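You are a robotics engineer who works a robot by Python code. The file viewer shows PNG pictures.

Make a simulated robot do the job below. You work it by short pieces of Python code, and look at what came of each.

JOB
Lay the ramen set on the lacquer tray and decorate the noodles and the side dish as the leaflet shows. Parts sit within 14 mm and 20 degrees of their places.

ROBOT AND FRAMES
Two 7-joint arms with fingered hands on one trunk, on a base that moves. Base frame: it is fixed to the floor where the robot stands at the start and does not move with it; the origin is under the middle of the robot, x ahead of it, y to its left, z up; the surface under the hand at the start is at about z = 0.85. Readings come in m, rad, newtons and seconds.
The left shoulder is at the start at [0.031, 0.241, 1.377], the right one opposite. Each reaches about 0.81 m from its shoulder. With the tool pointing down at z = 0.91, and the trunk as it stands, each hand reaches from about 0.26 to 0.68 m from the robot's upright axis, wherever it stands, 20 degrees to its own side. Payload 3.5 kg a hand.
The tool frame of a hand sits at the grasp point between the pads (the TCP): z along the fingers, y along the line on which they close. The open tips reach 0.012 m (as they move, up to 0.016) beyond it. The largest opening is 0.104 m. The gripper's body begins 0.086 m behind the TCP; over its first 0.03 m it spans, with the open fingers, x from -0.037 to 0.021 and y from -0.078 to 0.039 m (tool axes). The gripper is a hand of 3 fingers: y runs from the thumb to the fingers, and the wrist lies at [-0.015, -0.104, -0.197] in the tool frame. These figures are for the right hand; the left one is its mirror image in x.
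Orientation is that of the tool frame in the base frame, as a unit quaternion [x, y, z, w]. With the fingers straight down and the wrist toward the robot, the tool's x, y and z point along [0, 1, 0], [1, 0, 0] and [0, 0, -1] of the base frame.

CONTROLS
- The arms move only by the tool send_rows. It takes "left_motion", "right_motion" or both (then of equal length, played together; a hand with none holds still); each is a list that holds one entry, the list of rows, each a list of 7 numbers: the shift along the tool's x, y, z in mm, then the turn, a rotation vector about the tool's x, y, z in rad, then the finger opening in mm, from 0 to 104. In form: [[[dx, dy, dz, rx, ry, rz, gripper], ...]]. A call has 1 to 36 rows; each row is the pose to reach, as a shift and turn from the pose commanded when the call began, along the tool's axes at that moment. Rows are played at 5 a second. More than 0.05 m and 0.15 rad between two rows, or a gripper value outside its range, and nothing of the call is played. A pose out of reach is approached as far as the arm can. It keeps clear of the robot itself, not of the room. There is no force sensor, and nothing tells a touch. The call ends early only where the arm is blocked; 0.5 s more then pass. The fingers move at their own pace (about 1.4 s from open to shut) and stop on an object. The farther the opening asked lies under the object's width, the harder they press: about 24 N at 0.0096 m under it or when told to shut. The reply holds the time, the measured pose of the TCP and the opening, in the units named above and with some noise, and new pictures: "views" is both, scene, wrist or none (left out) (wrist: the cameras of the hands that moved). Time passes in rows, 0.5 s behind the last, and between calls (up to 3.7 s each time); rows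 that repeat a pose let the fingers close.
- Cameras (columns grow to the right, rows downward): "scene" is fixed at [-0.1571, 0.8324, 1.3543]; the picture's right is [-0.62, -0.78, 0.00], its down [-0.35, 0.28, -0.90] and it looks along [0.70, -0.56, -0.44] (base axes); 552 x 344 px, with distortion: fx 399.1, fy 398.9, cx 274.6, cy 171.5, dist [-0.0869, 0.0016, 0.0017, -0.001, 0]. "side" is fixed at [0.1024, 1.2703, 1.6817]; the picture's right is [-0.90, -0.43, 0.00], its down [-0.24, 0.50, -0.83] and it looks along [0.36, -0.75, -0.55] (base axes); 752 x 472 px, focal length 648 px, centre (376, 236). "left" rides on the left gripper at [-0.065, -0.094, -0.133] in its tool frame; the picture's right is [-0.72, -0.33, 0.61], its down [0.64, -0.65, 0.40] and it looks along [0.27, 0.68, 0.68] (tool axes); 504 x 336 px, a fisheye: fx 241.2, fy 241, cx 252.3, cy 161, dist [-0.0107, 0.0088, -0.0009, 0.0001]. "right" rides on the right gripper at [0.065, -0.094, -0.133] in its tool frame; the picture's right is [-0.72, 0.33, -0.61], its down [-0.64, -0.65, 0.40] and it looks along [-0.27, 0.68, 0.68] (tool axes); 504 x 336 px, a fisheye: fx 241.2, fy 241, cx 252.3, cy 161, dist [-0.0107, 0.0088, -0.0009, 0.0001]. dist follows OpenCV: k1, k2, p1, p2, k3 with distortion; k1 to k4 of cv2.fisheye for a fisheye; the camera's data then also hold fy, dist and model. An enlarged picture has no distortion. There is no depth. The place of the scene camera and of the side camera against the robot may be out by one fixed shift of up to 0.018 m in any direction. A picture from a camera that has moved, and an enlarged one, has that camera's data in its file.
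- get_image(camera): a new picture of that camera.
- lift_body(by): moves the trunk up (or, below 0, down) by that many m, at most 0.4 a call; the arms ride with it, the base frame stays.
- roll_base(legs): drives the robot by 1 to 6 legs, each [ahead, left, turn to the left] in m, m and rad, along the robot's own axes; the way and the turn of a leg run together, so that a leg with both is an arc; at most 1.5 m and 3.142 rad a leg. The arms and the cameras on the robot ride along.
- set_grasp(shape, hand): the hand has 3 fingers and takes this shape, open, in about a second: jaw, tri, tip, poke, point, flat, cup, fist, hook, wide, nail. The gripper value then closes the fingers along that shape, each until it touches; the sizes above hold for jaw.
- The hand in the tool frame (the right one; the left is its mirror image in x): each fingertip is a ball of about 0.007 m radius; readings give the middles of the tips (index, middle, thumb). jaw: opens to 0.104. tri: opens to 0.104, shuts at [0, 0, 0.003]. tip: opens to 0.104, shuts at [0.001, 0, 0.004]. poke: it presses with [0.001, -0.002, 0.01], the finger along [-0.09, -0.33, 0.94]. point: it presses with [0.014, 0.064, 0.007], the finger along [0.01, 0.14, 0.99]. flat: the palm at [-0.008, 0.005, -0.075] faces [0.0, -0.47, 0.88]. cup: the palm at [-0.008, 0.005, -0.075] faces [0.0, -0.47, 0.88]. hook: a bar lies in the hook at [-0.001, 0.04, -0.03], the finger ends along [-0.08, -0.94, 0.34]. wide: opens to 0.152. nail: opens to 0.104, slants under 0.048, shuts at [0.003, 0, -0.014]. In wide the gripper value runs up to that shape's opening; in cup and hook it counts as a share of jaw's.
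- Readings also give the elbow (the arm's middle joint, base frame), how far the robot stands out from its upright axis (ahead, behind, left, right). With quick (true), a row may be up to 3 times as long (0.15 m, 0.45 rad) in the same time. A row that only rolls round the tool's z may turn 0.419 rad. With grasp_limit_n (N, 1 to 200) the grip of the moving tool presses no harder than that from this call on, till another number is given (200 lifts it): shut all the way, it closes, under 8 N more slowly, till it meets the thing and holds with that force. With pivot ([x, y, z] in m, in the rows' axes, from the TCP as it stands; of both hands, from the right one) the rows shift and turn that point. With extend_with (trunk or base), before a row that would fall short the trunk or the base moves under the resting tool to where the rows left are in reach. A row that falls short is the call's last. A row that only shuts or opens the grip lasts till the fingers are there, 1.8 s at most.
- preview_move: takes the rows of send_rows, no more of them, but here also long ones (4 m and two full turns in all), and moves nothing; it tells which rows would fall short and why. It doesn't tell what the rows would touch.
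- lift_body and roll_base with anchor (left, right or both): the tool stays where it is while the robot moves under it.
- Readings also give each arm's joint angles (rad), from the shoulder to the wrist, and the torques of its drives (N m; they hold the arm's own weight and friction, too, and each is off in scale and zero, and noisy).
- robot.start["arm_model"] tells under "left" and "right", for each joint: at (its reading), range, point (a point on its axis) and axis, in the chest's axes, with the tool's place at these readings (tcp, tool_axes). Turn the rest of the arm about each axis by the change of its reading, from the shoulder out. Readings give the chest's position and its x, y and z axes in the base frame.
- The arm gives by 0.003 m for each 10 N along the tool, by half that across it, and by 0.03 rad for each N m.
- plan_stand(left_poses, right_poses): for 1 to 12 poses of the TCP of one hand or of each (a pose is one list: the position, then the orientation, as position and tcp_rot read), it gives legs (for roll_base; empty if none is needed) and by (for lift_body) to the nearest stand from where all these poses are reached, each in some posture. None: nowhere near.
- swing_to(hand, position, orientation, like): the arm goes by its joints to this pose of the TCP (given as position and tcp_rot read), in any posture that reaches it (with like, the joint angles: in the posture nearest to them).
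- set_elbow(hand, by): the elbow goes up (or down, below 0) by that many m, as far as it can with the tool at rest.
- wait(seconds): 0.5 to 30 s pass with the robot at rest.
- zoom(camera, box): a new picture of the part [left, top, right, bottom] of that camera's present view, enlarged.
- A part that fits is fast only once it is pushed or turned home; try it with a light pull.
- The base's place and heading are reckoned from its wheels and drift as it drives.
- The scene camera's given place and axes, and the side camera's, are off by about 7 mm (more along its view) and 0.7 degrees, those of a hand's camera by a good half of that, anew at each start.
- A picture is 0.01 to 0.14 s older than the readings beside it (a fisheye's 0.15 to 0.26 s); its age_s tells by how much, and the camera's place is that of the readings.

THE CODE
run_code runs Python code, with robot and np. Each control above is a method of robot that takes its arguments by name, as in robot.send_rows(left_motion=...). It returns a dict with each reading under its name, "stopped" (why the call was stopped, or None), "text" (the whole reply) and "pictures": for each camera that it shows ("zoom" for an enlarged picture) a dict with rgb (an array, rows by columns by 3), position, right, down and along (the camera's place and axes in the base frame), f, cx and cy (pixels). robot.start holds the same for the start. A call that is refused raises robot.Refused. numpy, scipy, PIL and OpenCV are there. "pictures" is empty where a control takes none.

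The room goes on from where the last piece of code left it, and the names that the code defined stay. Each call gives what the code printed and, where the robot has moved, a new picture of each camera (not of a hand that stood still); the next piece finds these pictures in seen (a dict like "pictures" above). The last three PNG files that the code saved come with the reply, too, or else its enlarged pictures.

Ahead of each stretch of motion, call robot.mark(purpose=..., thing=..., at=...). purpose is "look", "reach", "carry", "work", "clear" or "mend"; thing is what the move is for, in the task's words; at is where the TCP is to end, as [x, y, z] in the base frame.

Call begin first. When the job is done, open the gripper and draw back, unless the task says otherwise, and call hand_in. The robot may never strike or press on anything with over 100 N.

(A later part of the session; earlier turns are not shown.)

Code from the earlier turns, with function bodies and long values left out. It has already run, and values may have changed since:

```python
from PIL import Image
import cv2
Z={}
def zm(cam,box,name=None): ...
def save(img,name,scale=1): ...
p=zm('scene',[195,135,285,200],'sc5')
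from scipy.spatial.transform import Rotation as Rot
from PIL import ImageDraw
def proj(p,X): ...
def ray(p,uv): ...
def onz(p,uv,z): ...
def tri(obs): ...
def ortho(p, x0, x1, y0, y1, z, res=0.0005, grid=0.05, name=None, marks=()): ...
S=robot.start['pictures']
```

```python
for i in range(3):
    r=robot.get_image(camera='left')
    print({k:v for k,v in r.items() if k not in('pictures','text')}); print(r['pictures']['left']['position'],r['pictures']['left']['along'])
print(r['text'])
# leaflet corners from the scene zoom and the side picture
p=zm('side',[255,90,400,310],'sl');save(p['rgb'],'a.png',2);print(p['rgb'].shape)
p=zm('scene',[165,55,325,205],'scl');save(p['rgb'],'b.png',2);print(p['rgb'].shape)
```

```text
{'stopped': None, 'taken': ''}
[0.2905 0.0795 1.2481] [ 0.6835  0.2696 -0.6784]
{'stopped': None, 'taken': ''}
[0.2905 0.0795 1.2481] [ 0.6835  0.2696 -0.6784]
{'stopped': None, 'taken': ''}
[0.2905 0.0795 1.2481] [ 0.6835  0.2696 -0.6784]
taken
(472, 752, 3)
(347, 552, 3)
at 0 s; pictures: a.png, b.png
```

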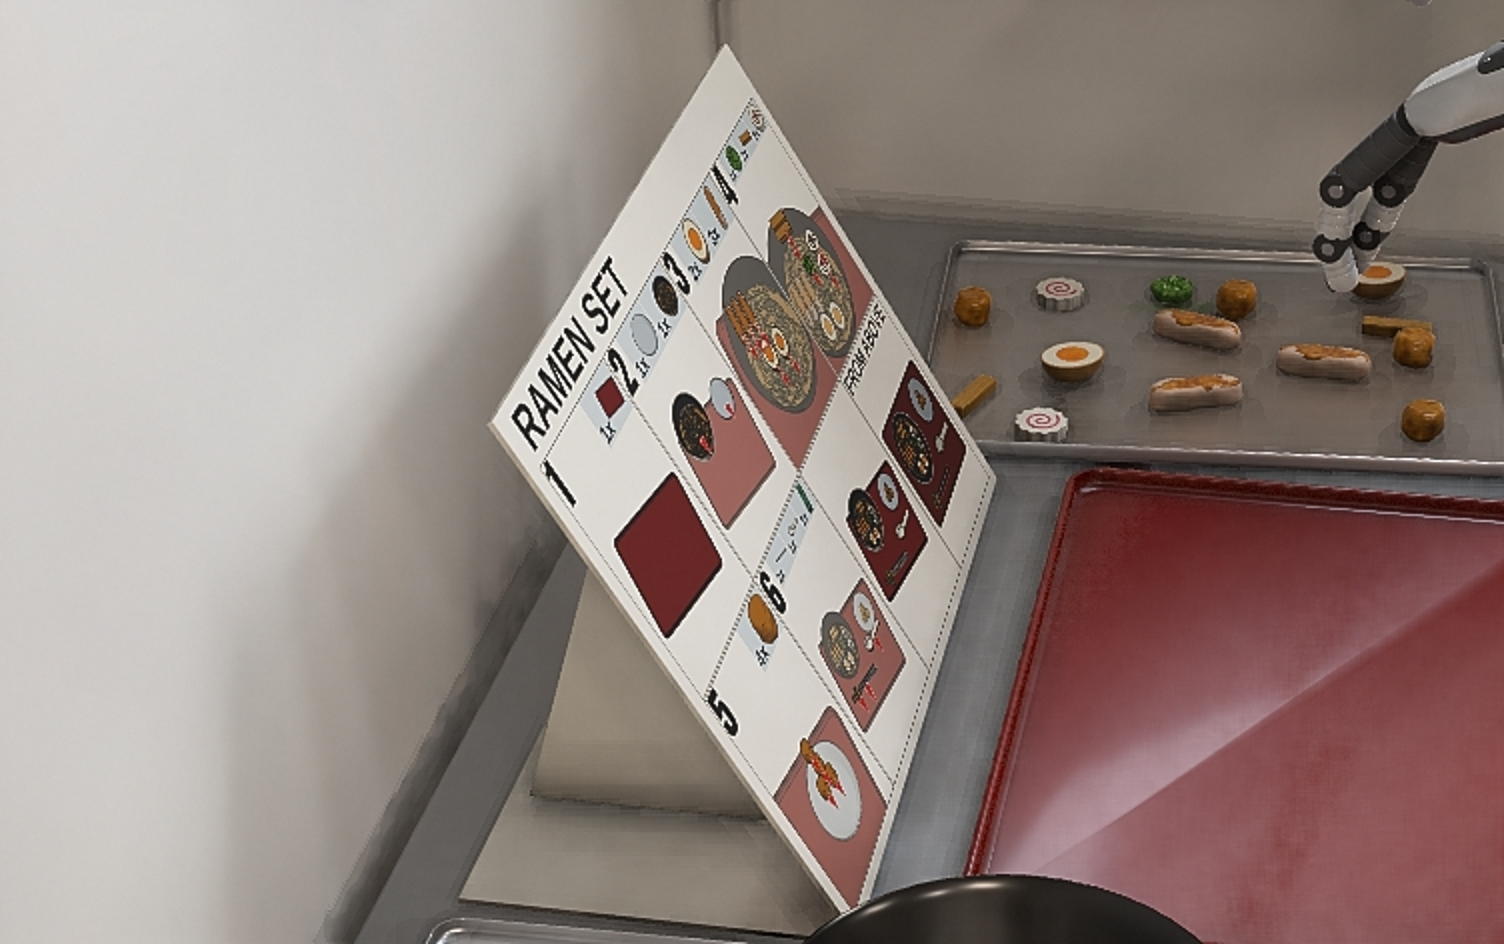

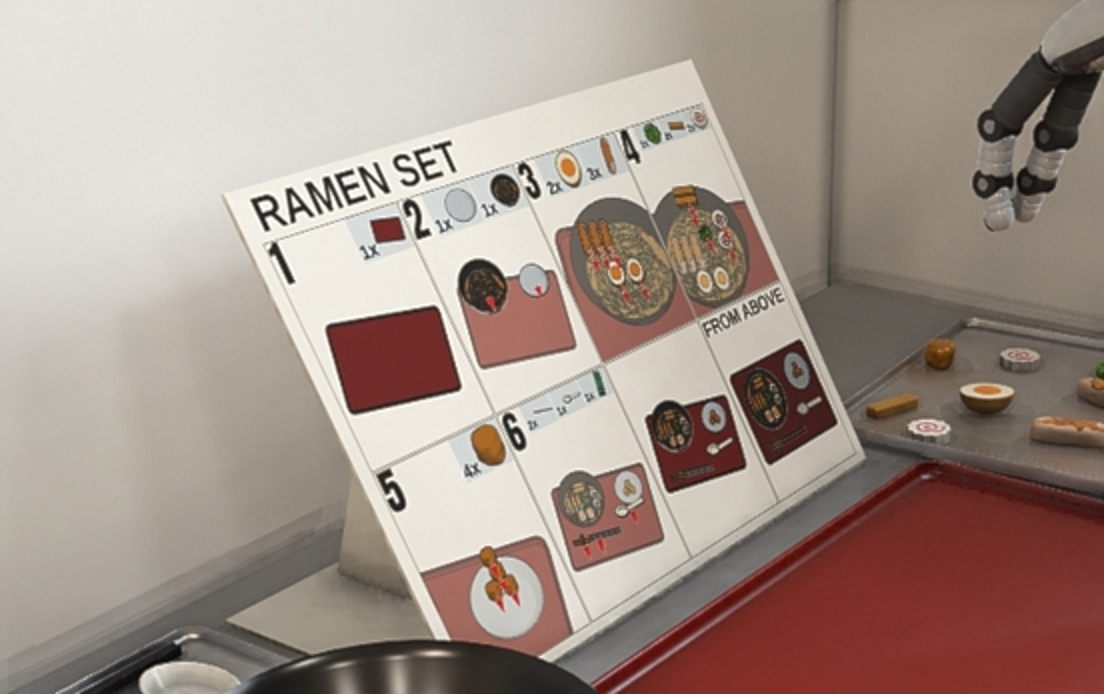

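```python
h=lambda u,v,s=2:(u/s,v/s)
TL,e1=tri([(Z['sl'],h(493,424)),(Z['scl'],h(224,193))])
TR,e2=tri([(Z['sl'],h(726,45)),(Z['scl'],h(691,60)),])
BR,e3=tri([(Z['sl'],h(996,477)),(Z['scl'],h(865,458)),(Z['la'],h(942,502)),(Z['ra'],h(682,989))])
print(TL,e1,TR,e2,BR,e3,np.linalg.norm(TR-TL),np.linalg.norm(TR-BR))
ea=(TR-TL)/np.linalg.norm(TR-TL);eb=BR-TR;eb-=ea*(eb@ea);eb/=np.linalg.norm(eb)
print(ea,eb,np.degrees(np.arctan2(ea[0],-ea[1])))
CUR=dict(S)
import os,glob
SZ={'scene':(552,344),'side':(752,472),'left':(504,336),'right':(504,336)}
def rawzoom(cam,box):
    return robot.zoom(camera=cam,box=[float(b) for b in box])['pictures']['zoom']
def warp(p,P):
    uv=proj(p,P)-0.5;H,W=p['rgb'].shape[:2]
    im=cv2.remap(p['rgb'],uv[...,0].astype('f4'),uv[...,1].astype('f4'),cv2.INTER_CUBIC,borderMode=cv2.BORDER_REPLICATE)
    m=np.minimum(np.minimum(uv[...,0],W-1-uv[...,0]),np.minimum(uv[...,1],H-1-uv[...,1]))
    return im,m
def tiles(cam,P,mag=4,cur=None):
    cur=cur or CUR[cam]
    uv=proj(cur,P.reshape(-1,3));W,H=SZ[cam]
    ok=(uv[:,0]>0)&(uv[:,0]<W)&(uv[:,1]>0)&(uv[:,1]<H);uv=uv[ok]
    if cam in('left','right'): tw=th=504/mag*0.8
    else: tw,th=W/mag,H/mag
    lo=uv.min(0)-2;hi=uv.max(0)+2
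    nx=int(np.ceil((hi[0]-lo[0])/(tw*0.85)));ny=int(np.ceil((hi[1]-lo[1])/(th*0.85)))
    out=[]
    for i in range(nx):
        for j in range(ny):
            c=lo+(hi-lo)*np.array([(i+.5)/nx,(j+.5)/ny])
            hw=(hi-lo)/np.array([nx,ny])/2
            if not np.any((np.abs(uv-c)<=hw).all(1)):continue
            c=np.clip(c,[tw/2,th/2],[W-tw/2,H-th/2])
            try: out.append(rawzoom(cam,[c[0]-tw/2,c[1]-th/2,c[0]+tw/2,c[1]+th/2]))
            except robot.Refused as e: print('ref',e)
    return out
def mosaic(ps,P):
    best=np.zeros(P.shape[:2])-0.01;out=np.zeros(P.shape[:2]+(3,),'u1')
    for p in ps:
        im,m=warp(p,P);k=m>best;out[k]=im[k];best[k]=m[k]
    return out
def planeP(o,a,b,a0,a1,b0,b1,res):
    A,B=np.meshgrid(np.arange(a0,a1,res)+res/2,np.arange(b0,b1,res)+res/2)
    return o+A[...,None]*a+B[...,None]*b
PL=planeP(TL,ea,eb,-0.01,0.43,-0.01,0.31,0.0004)
LT={c:tiles(c,PL[::20,::20],5) for c in ['scene','side','left','right']}
print({c:len(v) for c,v in LT.items()})
LM={c:mosaic(v,PL) for c,v in LT.items()}
save(LM['scene'],'a.png');save(LM['left'],'b.png');save(LM['right'],'c.png')
```

```text
[0.71904265 0.4419459  1.10138219] [5.4 5.4] [0.84017893 0.03467204 1.0993784 ] [6.3 6.3] [ 0.69685517 -0.00605741  0.84249158] [ 6.5 10.4  1.6  6.1] 0.4249117634107056 0.2969704083237483
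[ 0.28508573 -0.95849042 -0.00471578] [-0.4820357  -0.13911686 -0.86503646] 16.564162543984512
{'scene': 6, 'side': 3, 'left': 14, 'right': 8}
at 0 s; pictures: a.png, b.png, c.png
```

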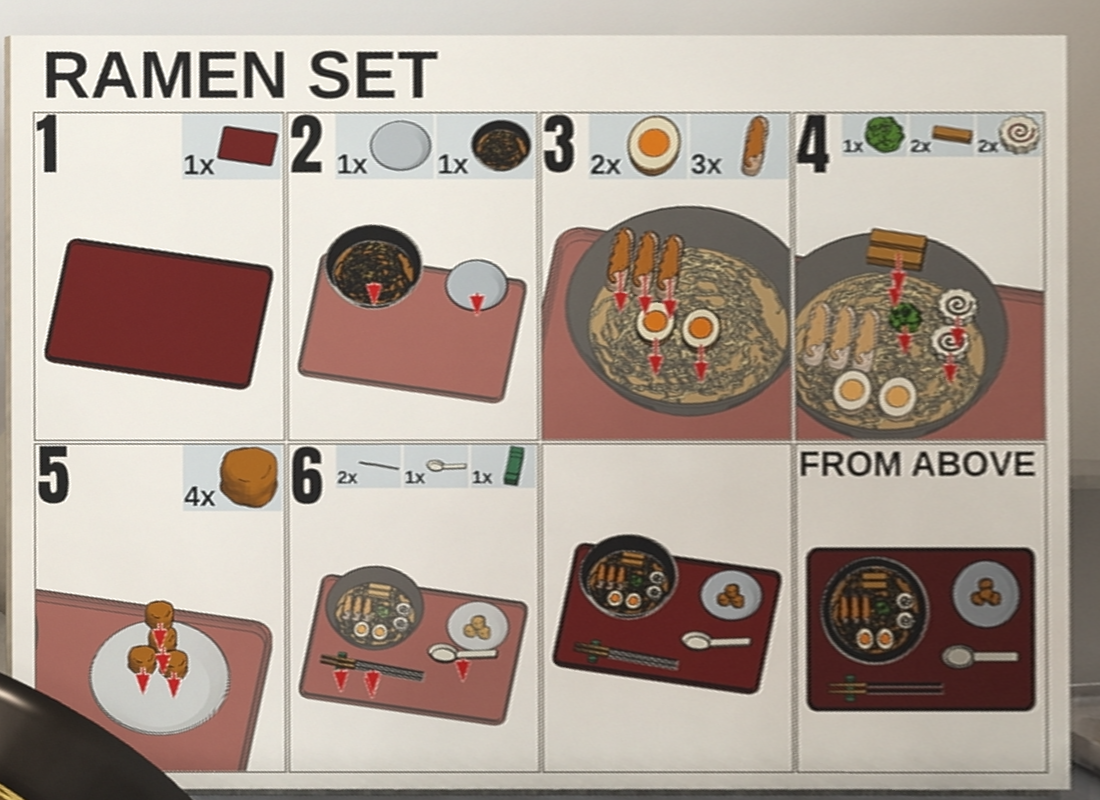

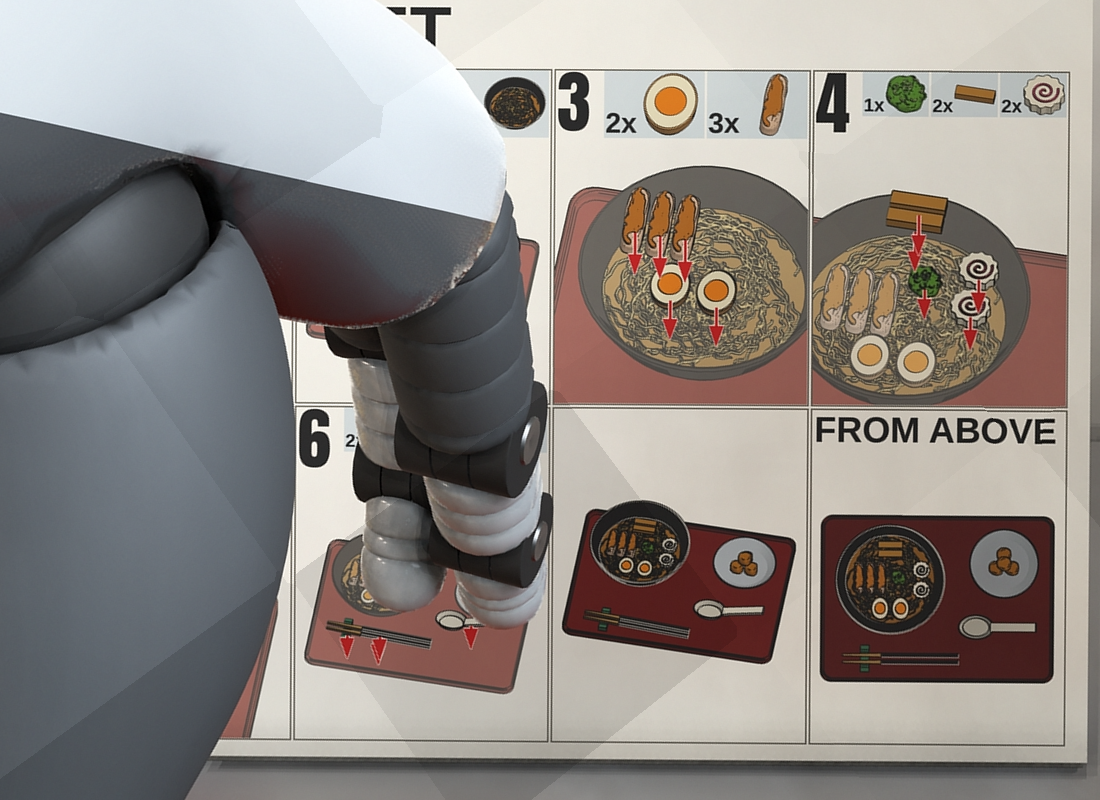

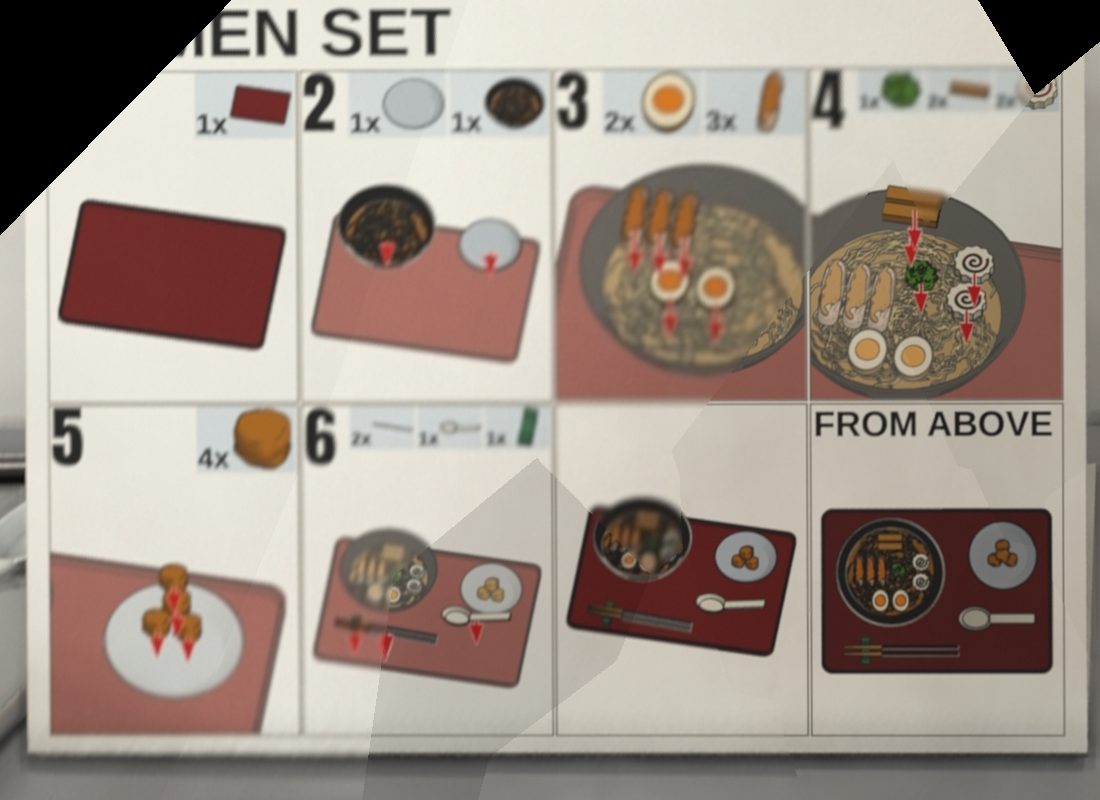

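```python
ST=dict(robot.start)
def pose(hand,st=None):
    st=st or ST
    return np.array(st[hand+'_position'],float),Rot.from_quat(st[hand+'_tcp_rot']).as_matrix()
def tips(hand,st=None):
    st=st or ST;p,R=pose(hand,st);return p+np.array(st[hand+'_fingertips'])@R.T
def look(cam,X,size,cur=None):
    cur=cur or CUR[cam];X=np.array(X,float)
    uv=proj(cur,X);d=np.linalg.norm(X-cur['position']);W,H=SZ[cam]
    hw=size/2/d*cur['f']
    hh=hw if cam in('left','right') else hw*H/W
    b=[max(uv[0]-hw,0),max(uv[1]-hh,0),min(uv[0]+hw,W),min(uv[1]+hh,H)]
    return rawzoom(cam,b)
def draw(p,pts=(),scale=1,rad=None,lines=(),col=(0,255,255)):
    I=Image.fromarray(p['rgb']);I=I.resize((int(I.width*scale),int(I.height*scale)),Image.BICUBIC);D=ImageDraw.Draw(I)
    for X in pts:
        u,v=proj(p,X)*scale
        if abs(u)>1e4 or abs(v)>1e4: continue
        D.line([(u-4,v),(u+4,v)],fill=col);D.line([(u,v-4),(u,v+4)],fill=col)
        if rad:
            d=np.array(X)-p['position'];d/=np.linalg.norm(d);a=np.cross(d,[0.1,0.2,1]);a/=np.linalg.norm(a);b=np.cross(d,a)
            t=np.linspace(0,2*np.pi,40)[:,None];D.line([tuple(q) for q in proj(p,X+rad*(np.cos(t)*a+np.sin(t)*b))*scale],fill=col)
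    for L in lines:
        D.line([tuple(q) for q in proj(p,np.array(L))*scale],fill=col)
    return np.array(I)
def hcat(ims):
    H=max(i.shape[0] for i in ims);return np.hstack([np.pad(i,((0,H-i.shape[0]),(0,0),(0,0))) for i in ims])
def vcat(ims):
    W=max(i.shape[1] for i in ims);return np.vstack([np.pad(i,((0,0),(0,W-i.shape[1]),(0,0))) for i in ims])
Z['fsl']=look('side',pose('left')[0]+[0,0,0.03],0.22);Z['fsr']=look('side',pose('right')[0]+[0,0,0.03],0.28)
Z['fcr']=look('scene',pose('right')[0]+[0,0,0.03],0.28)
save(vcat([draw(Z['fsl'],tips('left'),1.5,0.007),draw(Z['fsr'],tips('right'),1.5,0.007)]),'a.png')
save(draw(Z['fcr'],tips('right'),2,0.007),'b.png')
ims=[]
for hnd in['left','right']:
    t=tips(hnd)
    Z['ft'+hnd+'0']=look(hnd,(t[0]+t[1])/2,0.07);Z['ft'+hnd+'1']=look(hnd,t[2],0.05)
    ims.append(hcat([draw(Z['ft'+hnd+'0'],t,1,0.007),draw(Z['ft'+hnd+'1'],t,1,0.007)]))
save(vcat(ims),'c.png')
```

```text
at 0 s; pictures: a.png, b.png, c.png
```

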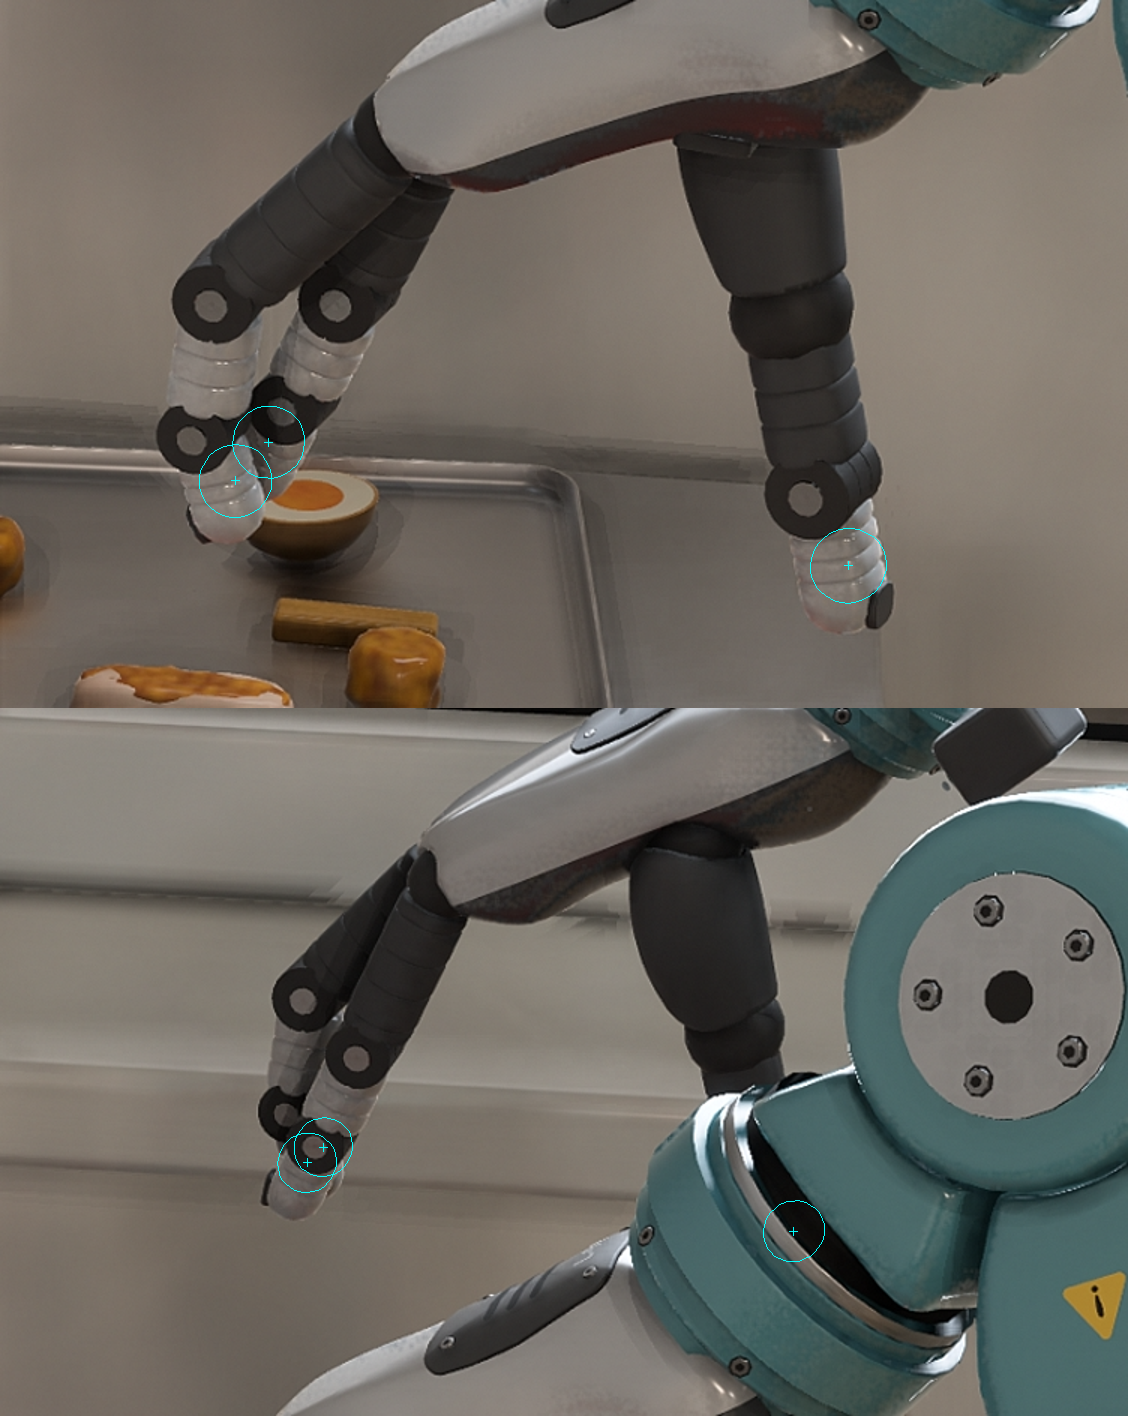

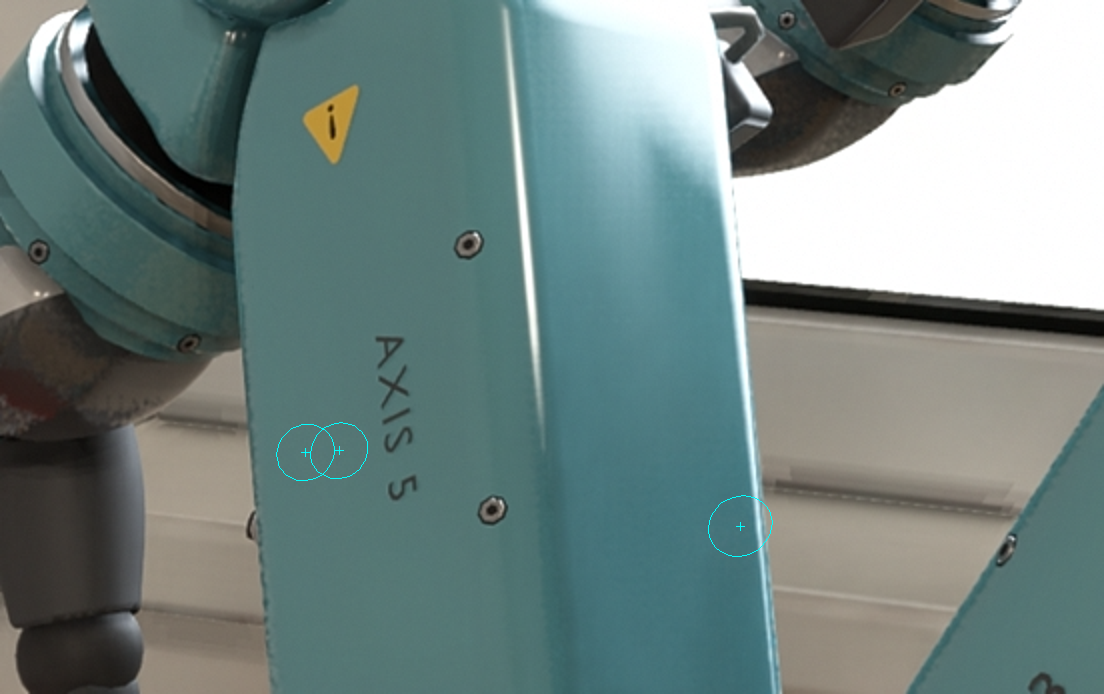

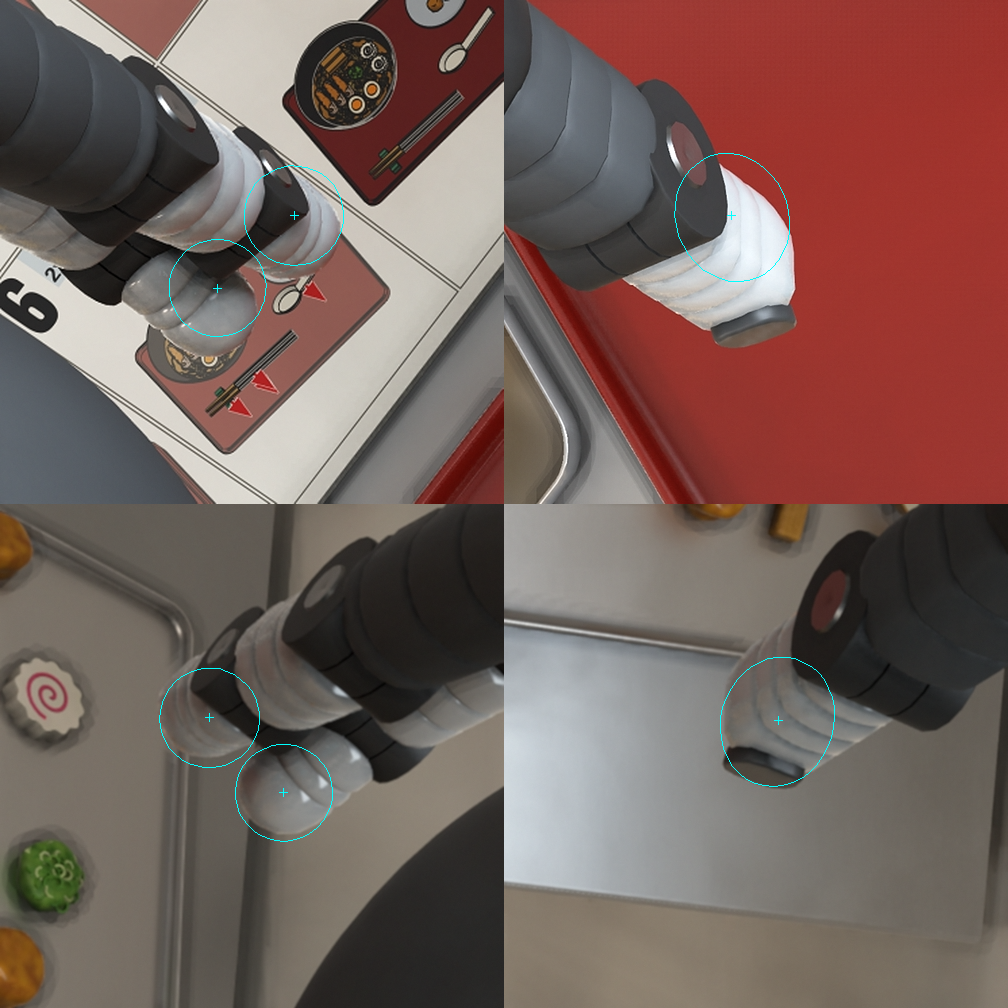

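```python
def gray(im): return cv2.cvtColor(im,cv2.COLOR_RGB2GRAY)
def norm(im,s=1.2):
    g=gray(im).astype('f4');g=cv2.GaussianBlur(g,(0,0),s);return g-cv2.GaussianBlur(g,(0,0),12)
sift=cv2.SIFT_create(4000)
def homog(A,B):
    ka,da=sift.detectAndCompute(cv2.GaussianBlur(gray(A),(0,0),1),None);kb,db=sift.detectAndCompute(cv2.GaussianBlur(gray(B),(0,0),1),None)
    m=cv2.BFMatcher().knnMatch(da,db,k=2);g=[a for a,b in m if a.distance<0.75*b.distance]
    pa=np.float32([ka[a.queryIdx].pt for a in g]);pb=np.float32([kb[a.trainIdx].pt for a in g])
    H,k=cv2.findHomography(pa,pb,cv2.RANSAC,3);return H,int(k.sum())
REF=LM['scene']
fp=cv2.goodFeaturesToTrack(cv2.GaussianBlur(gray(REF),(0,0),2),70,0.03,55,blockSize=15)[:,0].round().astype(int)
fp=np.array([q for q in fp if 40<q[0]<1050 and 45<q[1]<760 and not(q[0]<220 and q[1]>650)])
def matchleaf(B,thr=0.8,w=22,s=6):
    H,n=homog(REF,B)
    W=cv2.warpPerspective(B,H,(REF.shape[1],REF.shape[0]),flags=cv2.WARP_INVERSE_MAP|cv2.INTER_CUBIC)
    a=norm(REF,1.8);b=norm(W,1.5);out={}
    for i,(x,y) in enumerate(fp):
        T=a[y-w:y+w+1,x-w:x+w+1];I=b[y-w-s:y+w+s+1,x-w-s:x+w+s+1]
        c=cv2.matchTemplate(I,T,cv2.TM_CCOEFF_NORMED);j,k=np.unravel_index(c.argmax(),c.shape)
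        if c.max()<thr or min(j,k)==0 or max(j,k)==2*s: continue
        dx=k-s+0.5*(c[j,k-1]-c[j,k+1])/(c[j,k-1]-2*c[j,k]+c[j,k+1]);dy=j-s+0.5*(c[j-1,k]-c[j+1,k])/(c[j-1,k]-2*c[j,k]+c[j+1,k])
        q=H@[x+dx,y+dy,1];out[i]=q[:2]/q[2]
    return out,n
def camR(p): 
    M=np.stack([p['right'],p['down'],p['along']],1);U,_,Vt=np.linalg.svd(M);return U@Vt
OBS=[] # (cam, stand, pos, R, dir in cam, point name, sigma rad)
def addray(cam,p,d,name,sig,stand=0):
    R=camR(p);d=np.array(d)/np.linalg.norm(d);OBS.append((cam,stand,np.array(p['position']),R,R.T@d,name,sig))
def addpx(cam,p,uv,name,sig_mm=0.7,dist=None,stand=0):
    addray(cam,p,ray(p,uv),name,sig_mm*1e-3/(dist or {'scene':1.0,'side':1.3}.get(cam,0.5)),stand)
for c in LM:
    m,n=({i:q for i,q in enumerate(fp)},0) if c=='scene' else matchleaf(LM[c])
    print(c,n,len(m))
    for i,q in m.items():
        X=TL+ea*(-0.01+(q[0]+.5)*0.0004)+eb*(-0.01+(q[1]+.5)*0.0004);d=X-LT[c][0]['position']
        addray(c,LT[c][0],d,'L%d'%i,0.0004/np.linalg.norm(d))
# top-down views of the toppings from three cameras
def orthoP(x0,x1,y0,y1,z,res):
    return planeP(np.array([x1,y1,z]),np.array([0,-1.,0]),np.array([-1.,0,0]),0,y1-y0,0,x1-x0,res)
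PT=orthoP(0.40,0.87,-0.42,0.02,0.858,0.0005)
TT={c:tiles(c,PT[::20,::20],5) for c in ['scene','side','left','right']}
TM={c:mosaic(v,PT) for c,v in TT.items()}
save(hcat([TM['scene'],TM['side']]),'a.png');save(hcat([TM['left'],TM['right']]),'b.png')
```

```text
scene 0 64
side 818 61
left 689 35
right 500 58
at 0 s; pictures: a.png, b.png
```

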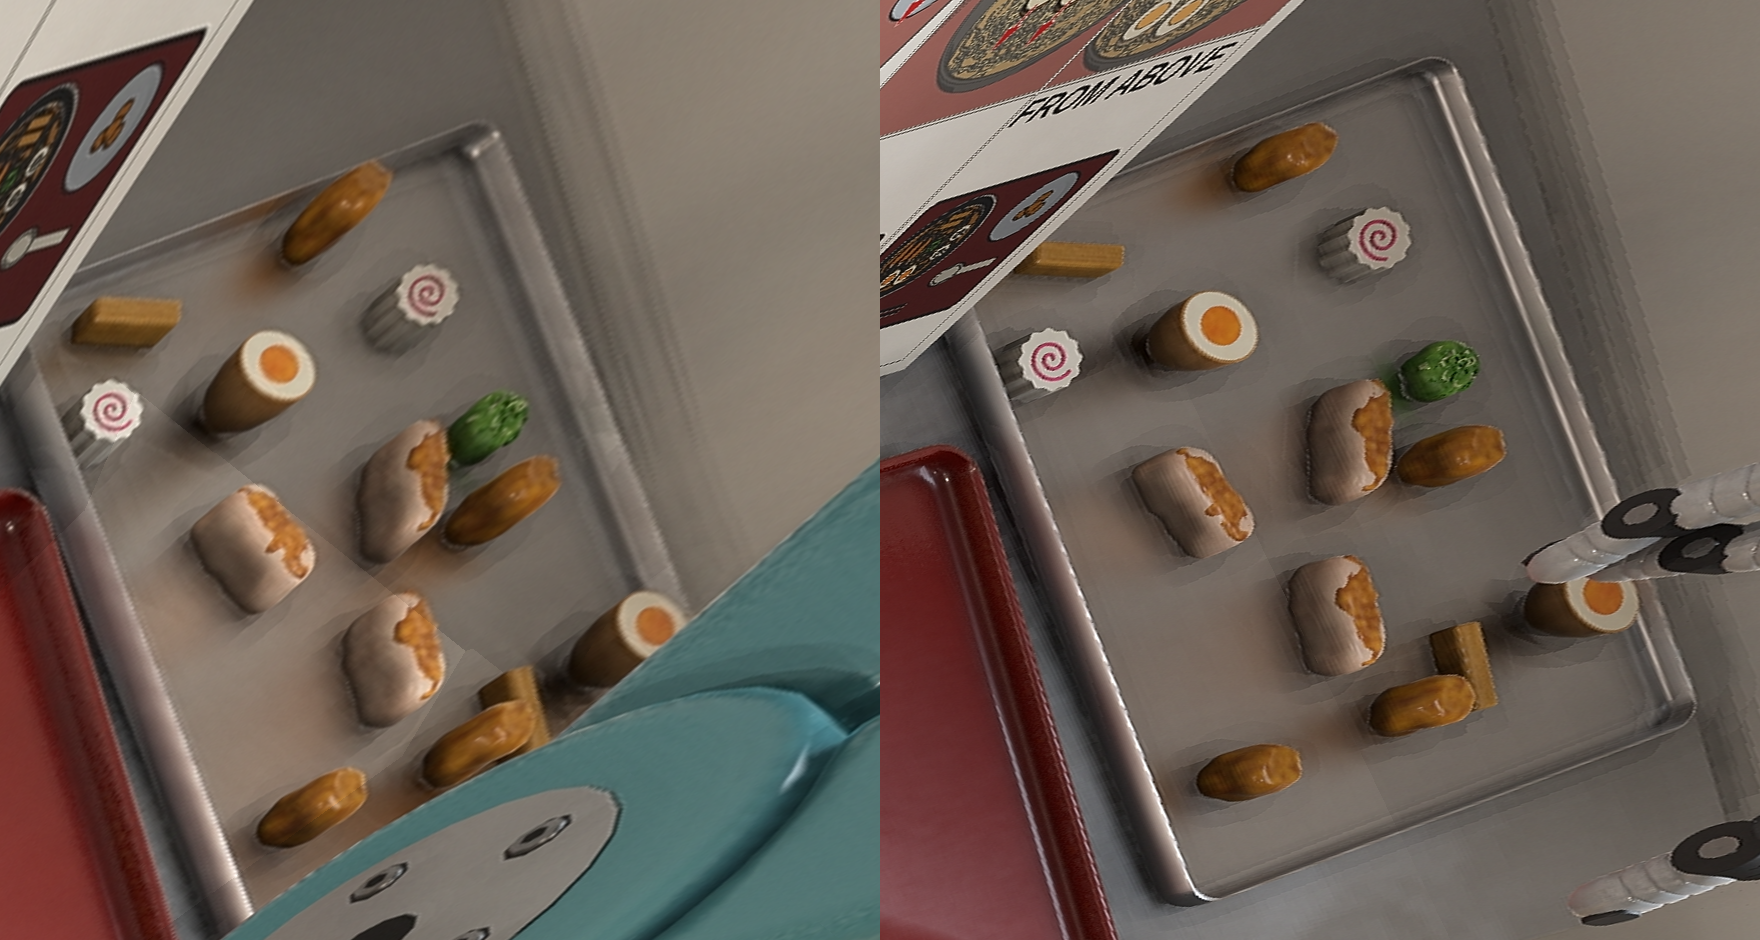

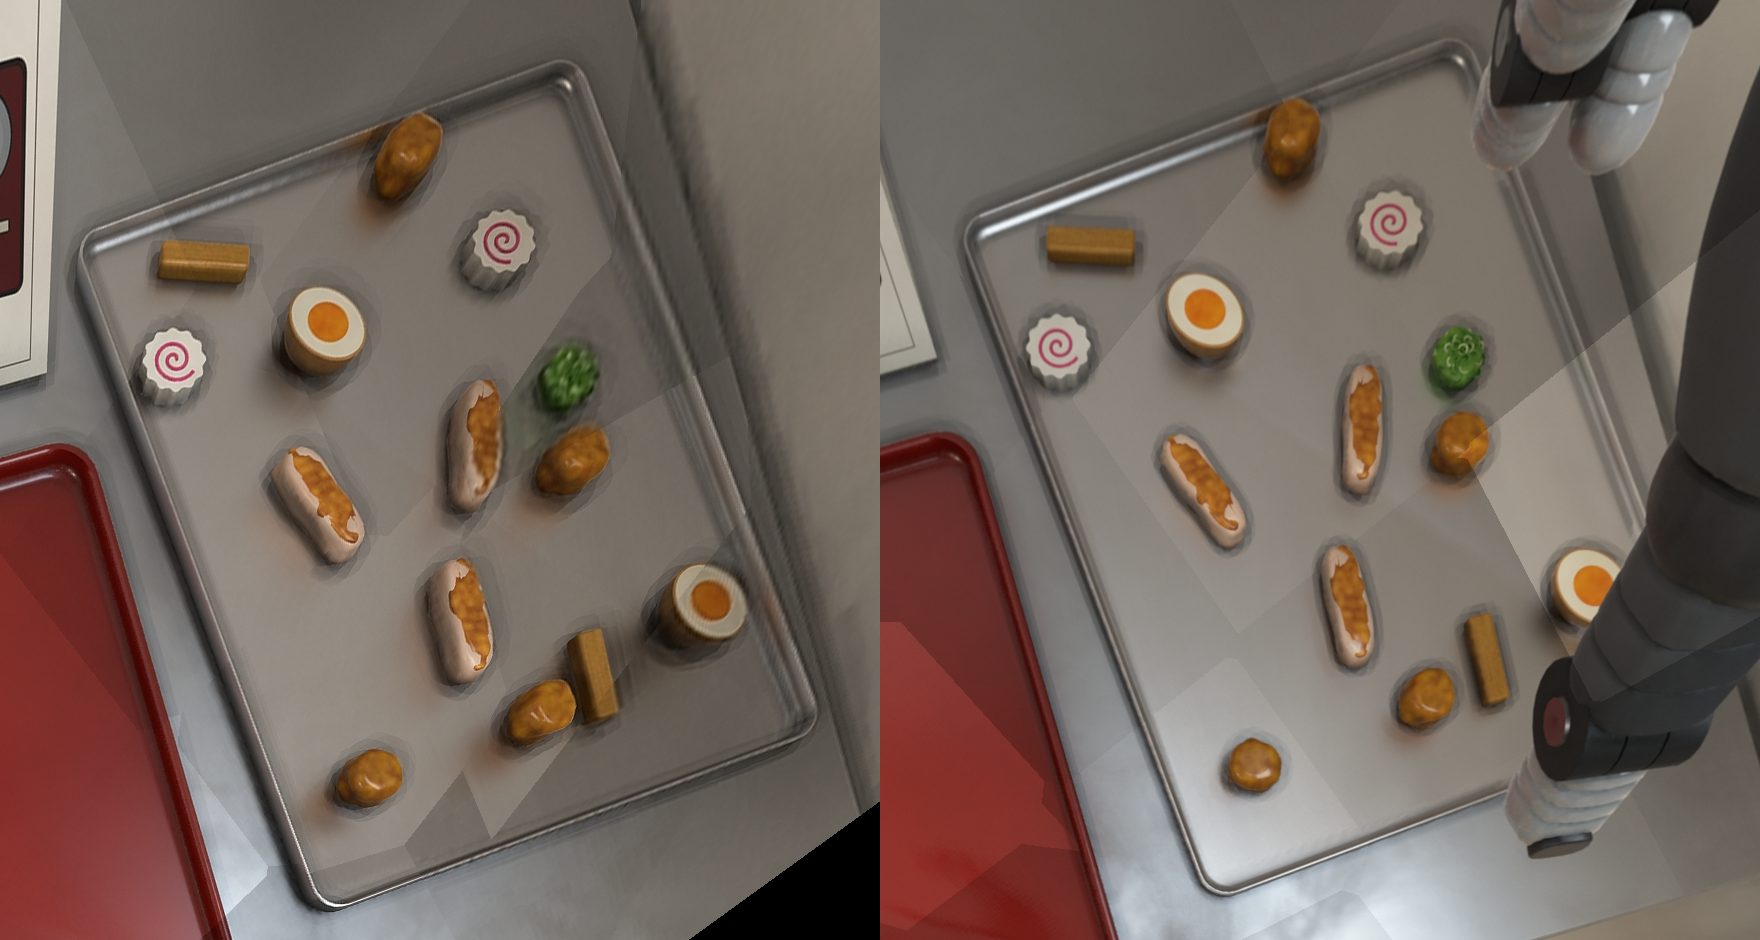

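```python
def addortho(cam,p,x1,y1,z,res,uv,name,sig_mm=0.7,stand=0):
    X=np.array([x1-uv[1]*res,y1-uv[0]*res,z]);d=X-p['position'];addray(cam,p,d,name,sig_mm*1e-3/np.linalg.norm(d),stand)
pts={'scene':{'narA':(111,410),'narB':(426,293),'eggA':(278,365),'eggB':(653,626)},
'side':{'narA':(1050-880,359),'narB':(1378-880,238),'eggA':(1220-880,326),'eggB':(1603-880,597)},
'left':{'narA':(174,359),'narB':(503,241),'eggA':(328,322),'eggB':(710,600)},
'right':{'narA':(1058-880,346),'narB':(1390-880,222),'eggA':(1205-880,308),'eggB':(1593-880,585)}}
for c in pts:
    for n,uv in pts[c].items(): addortho(c,TT[c][0],0.87,0.02,0.858,0.0005,uv,n,0.5)
PU=orthoP(0.24,0.78,0.30,0.78,0.858,0.0006)
UT={c:tiles(c,PU[::20,::20],4) for c in ['scene','side','left']}
UM={c:mosaic(v,PU) for c,v in UT.items()}
save(hcat([UM['scene'],UM['side']]),'a.png');save(UM['left'],'b.png')
Z['fcl']=look('scene',pose('left')[0]+[0,0,0.03],0.22)
save(draw(Z['fcl'],tips('left'),2,0.007),'c.png')
```

```text
at 0 s; pictures: a.png, b.png, c.png
```

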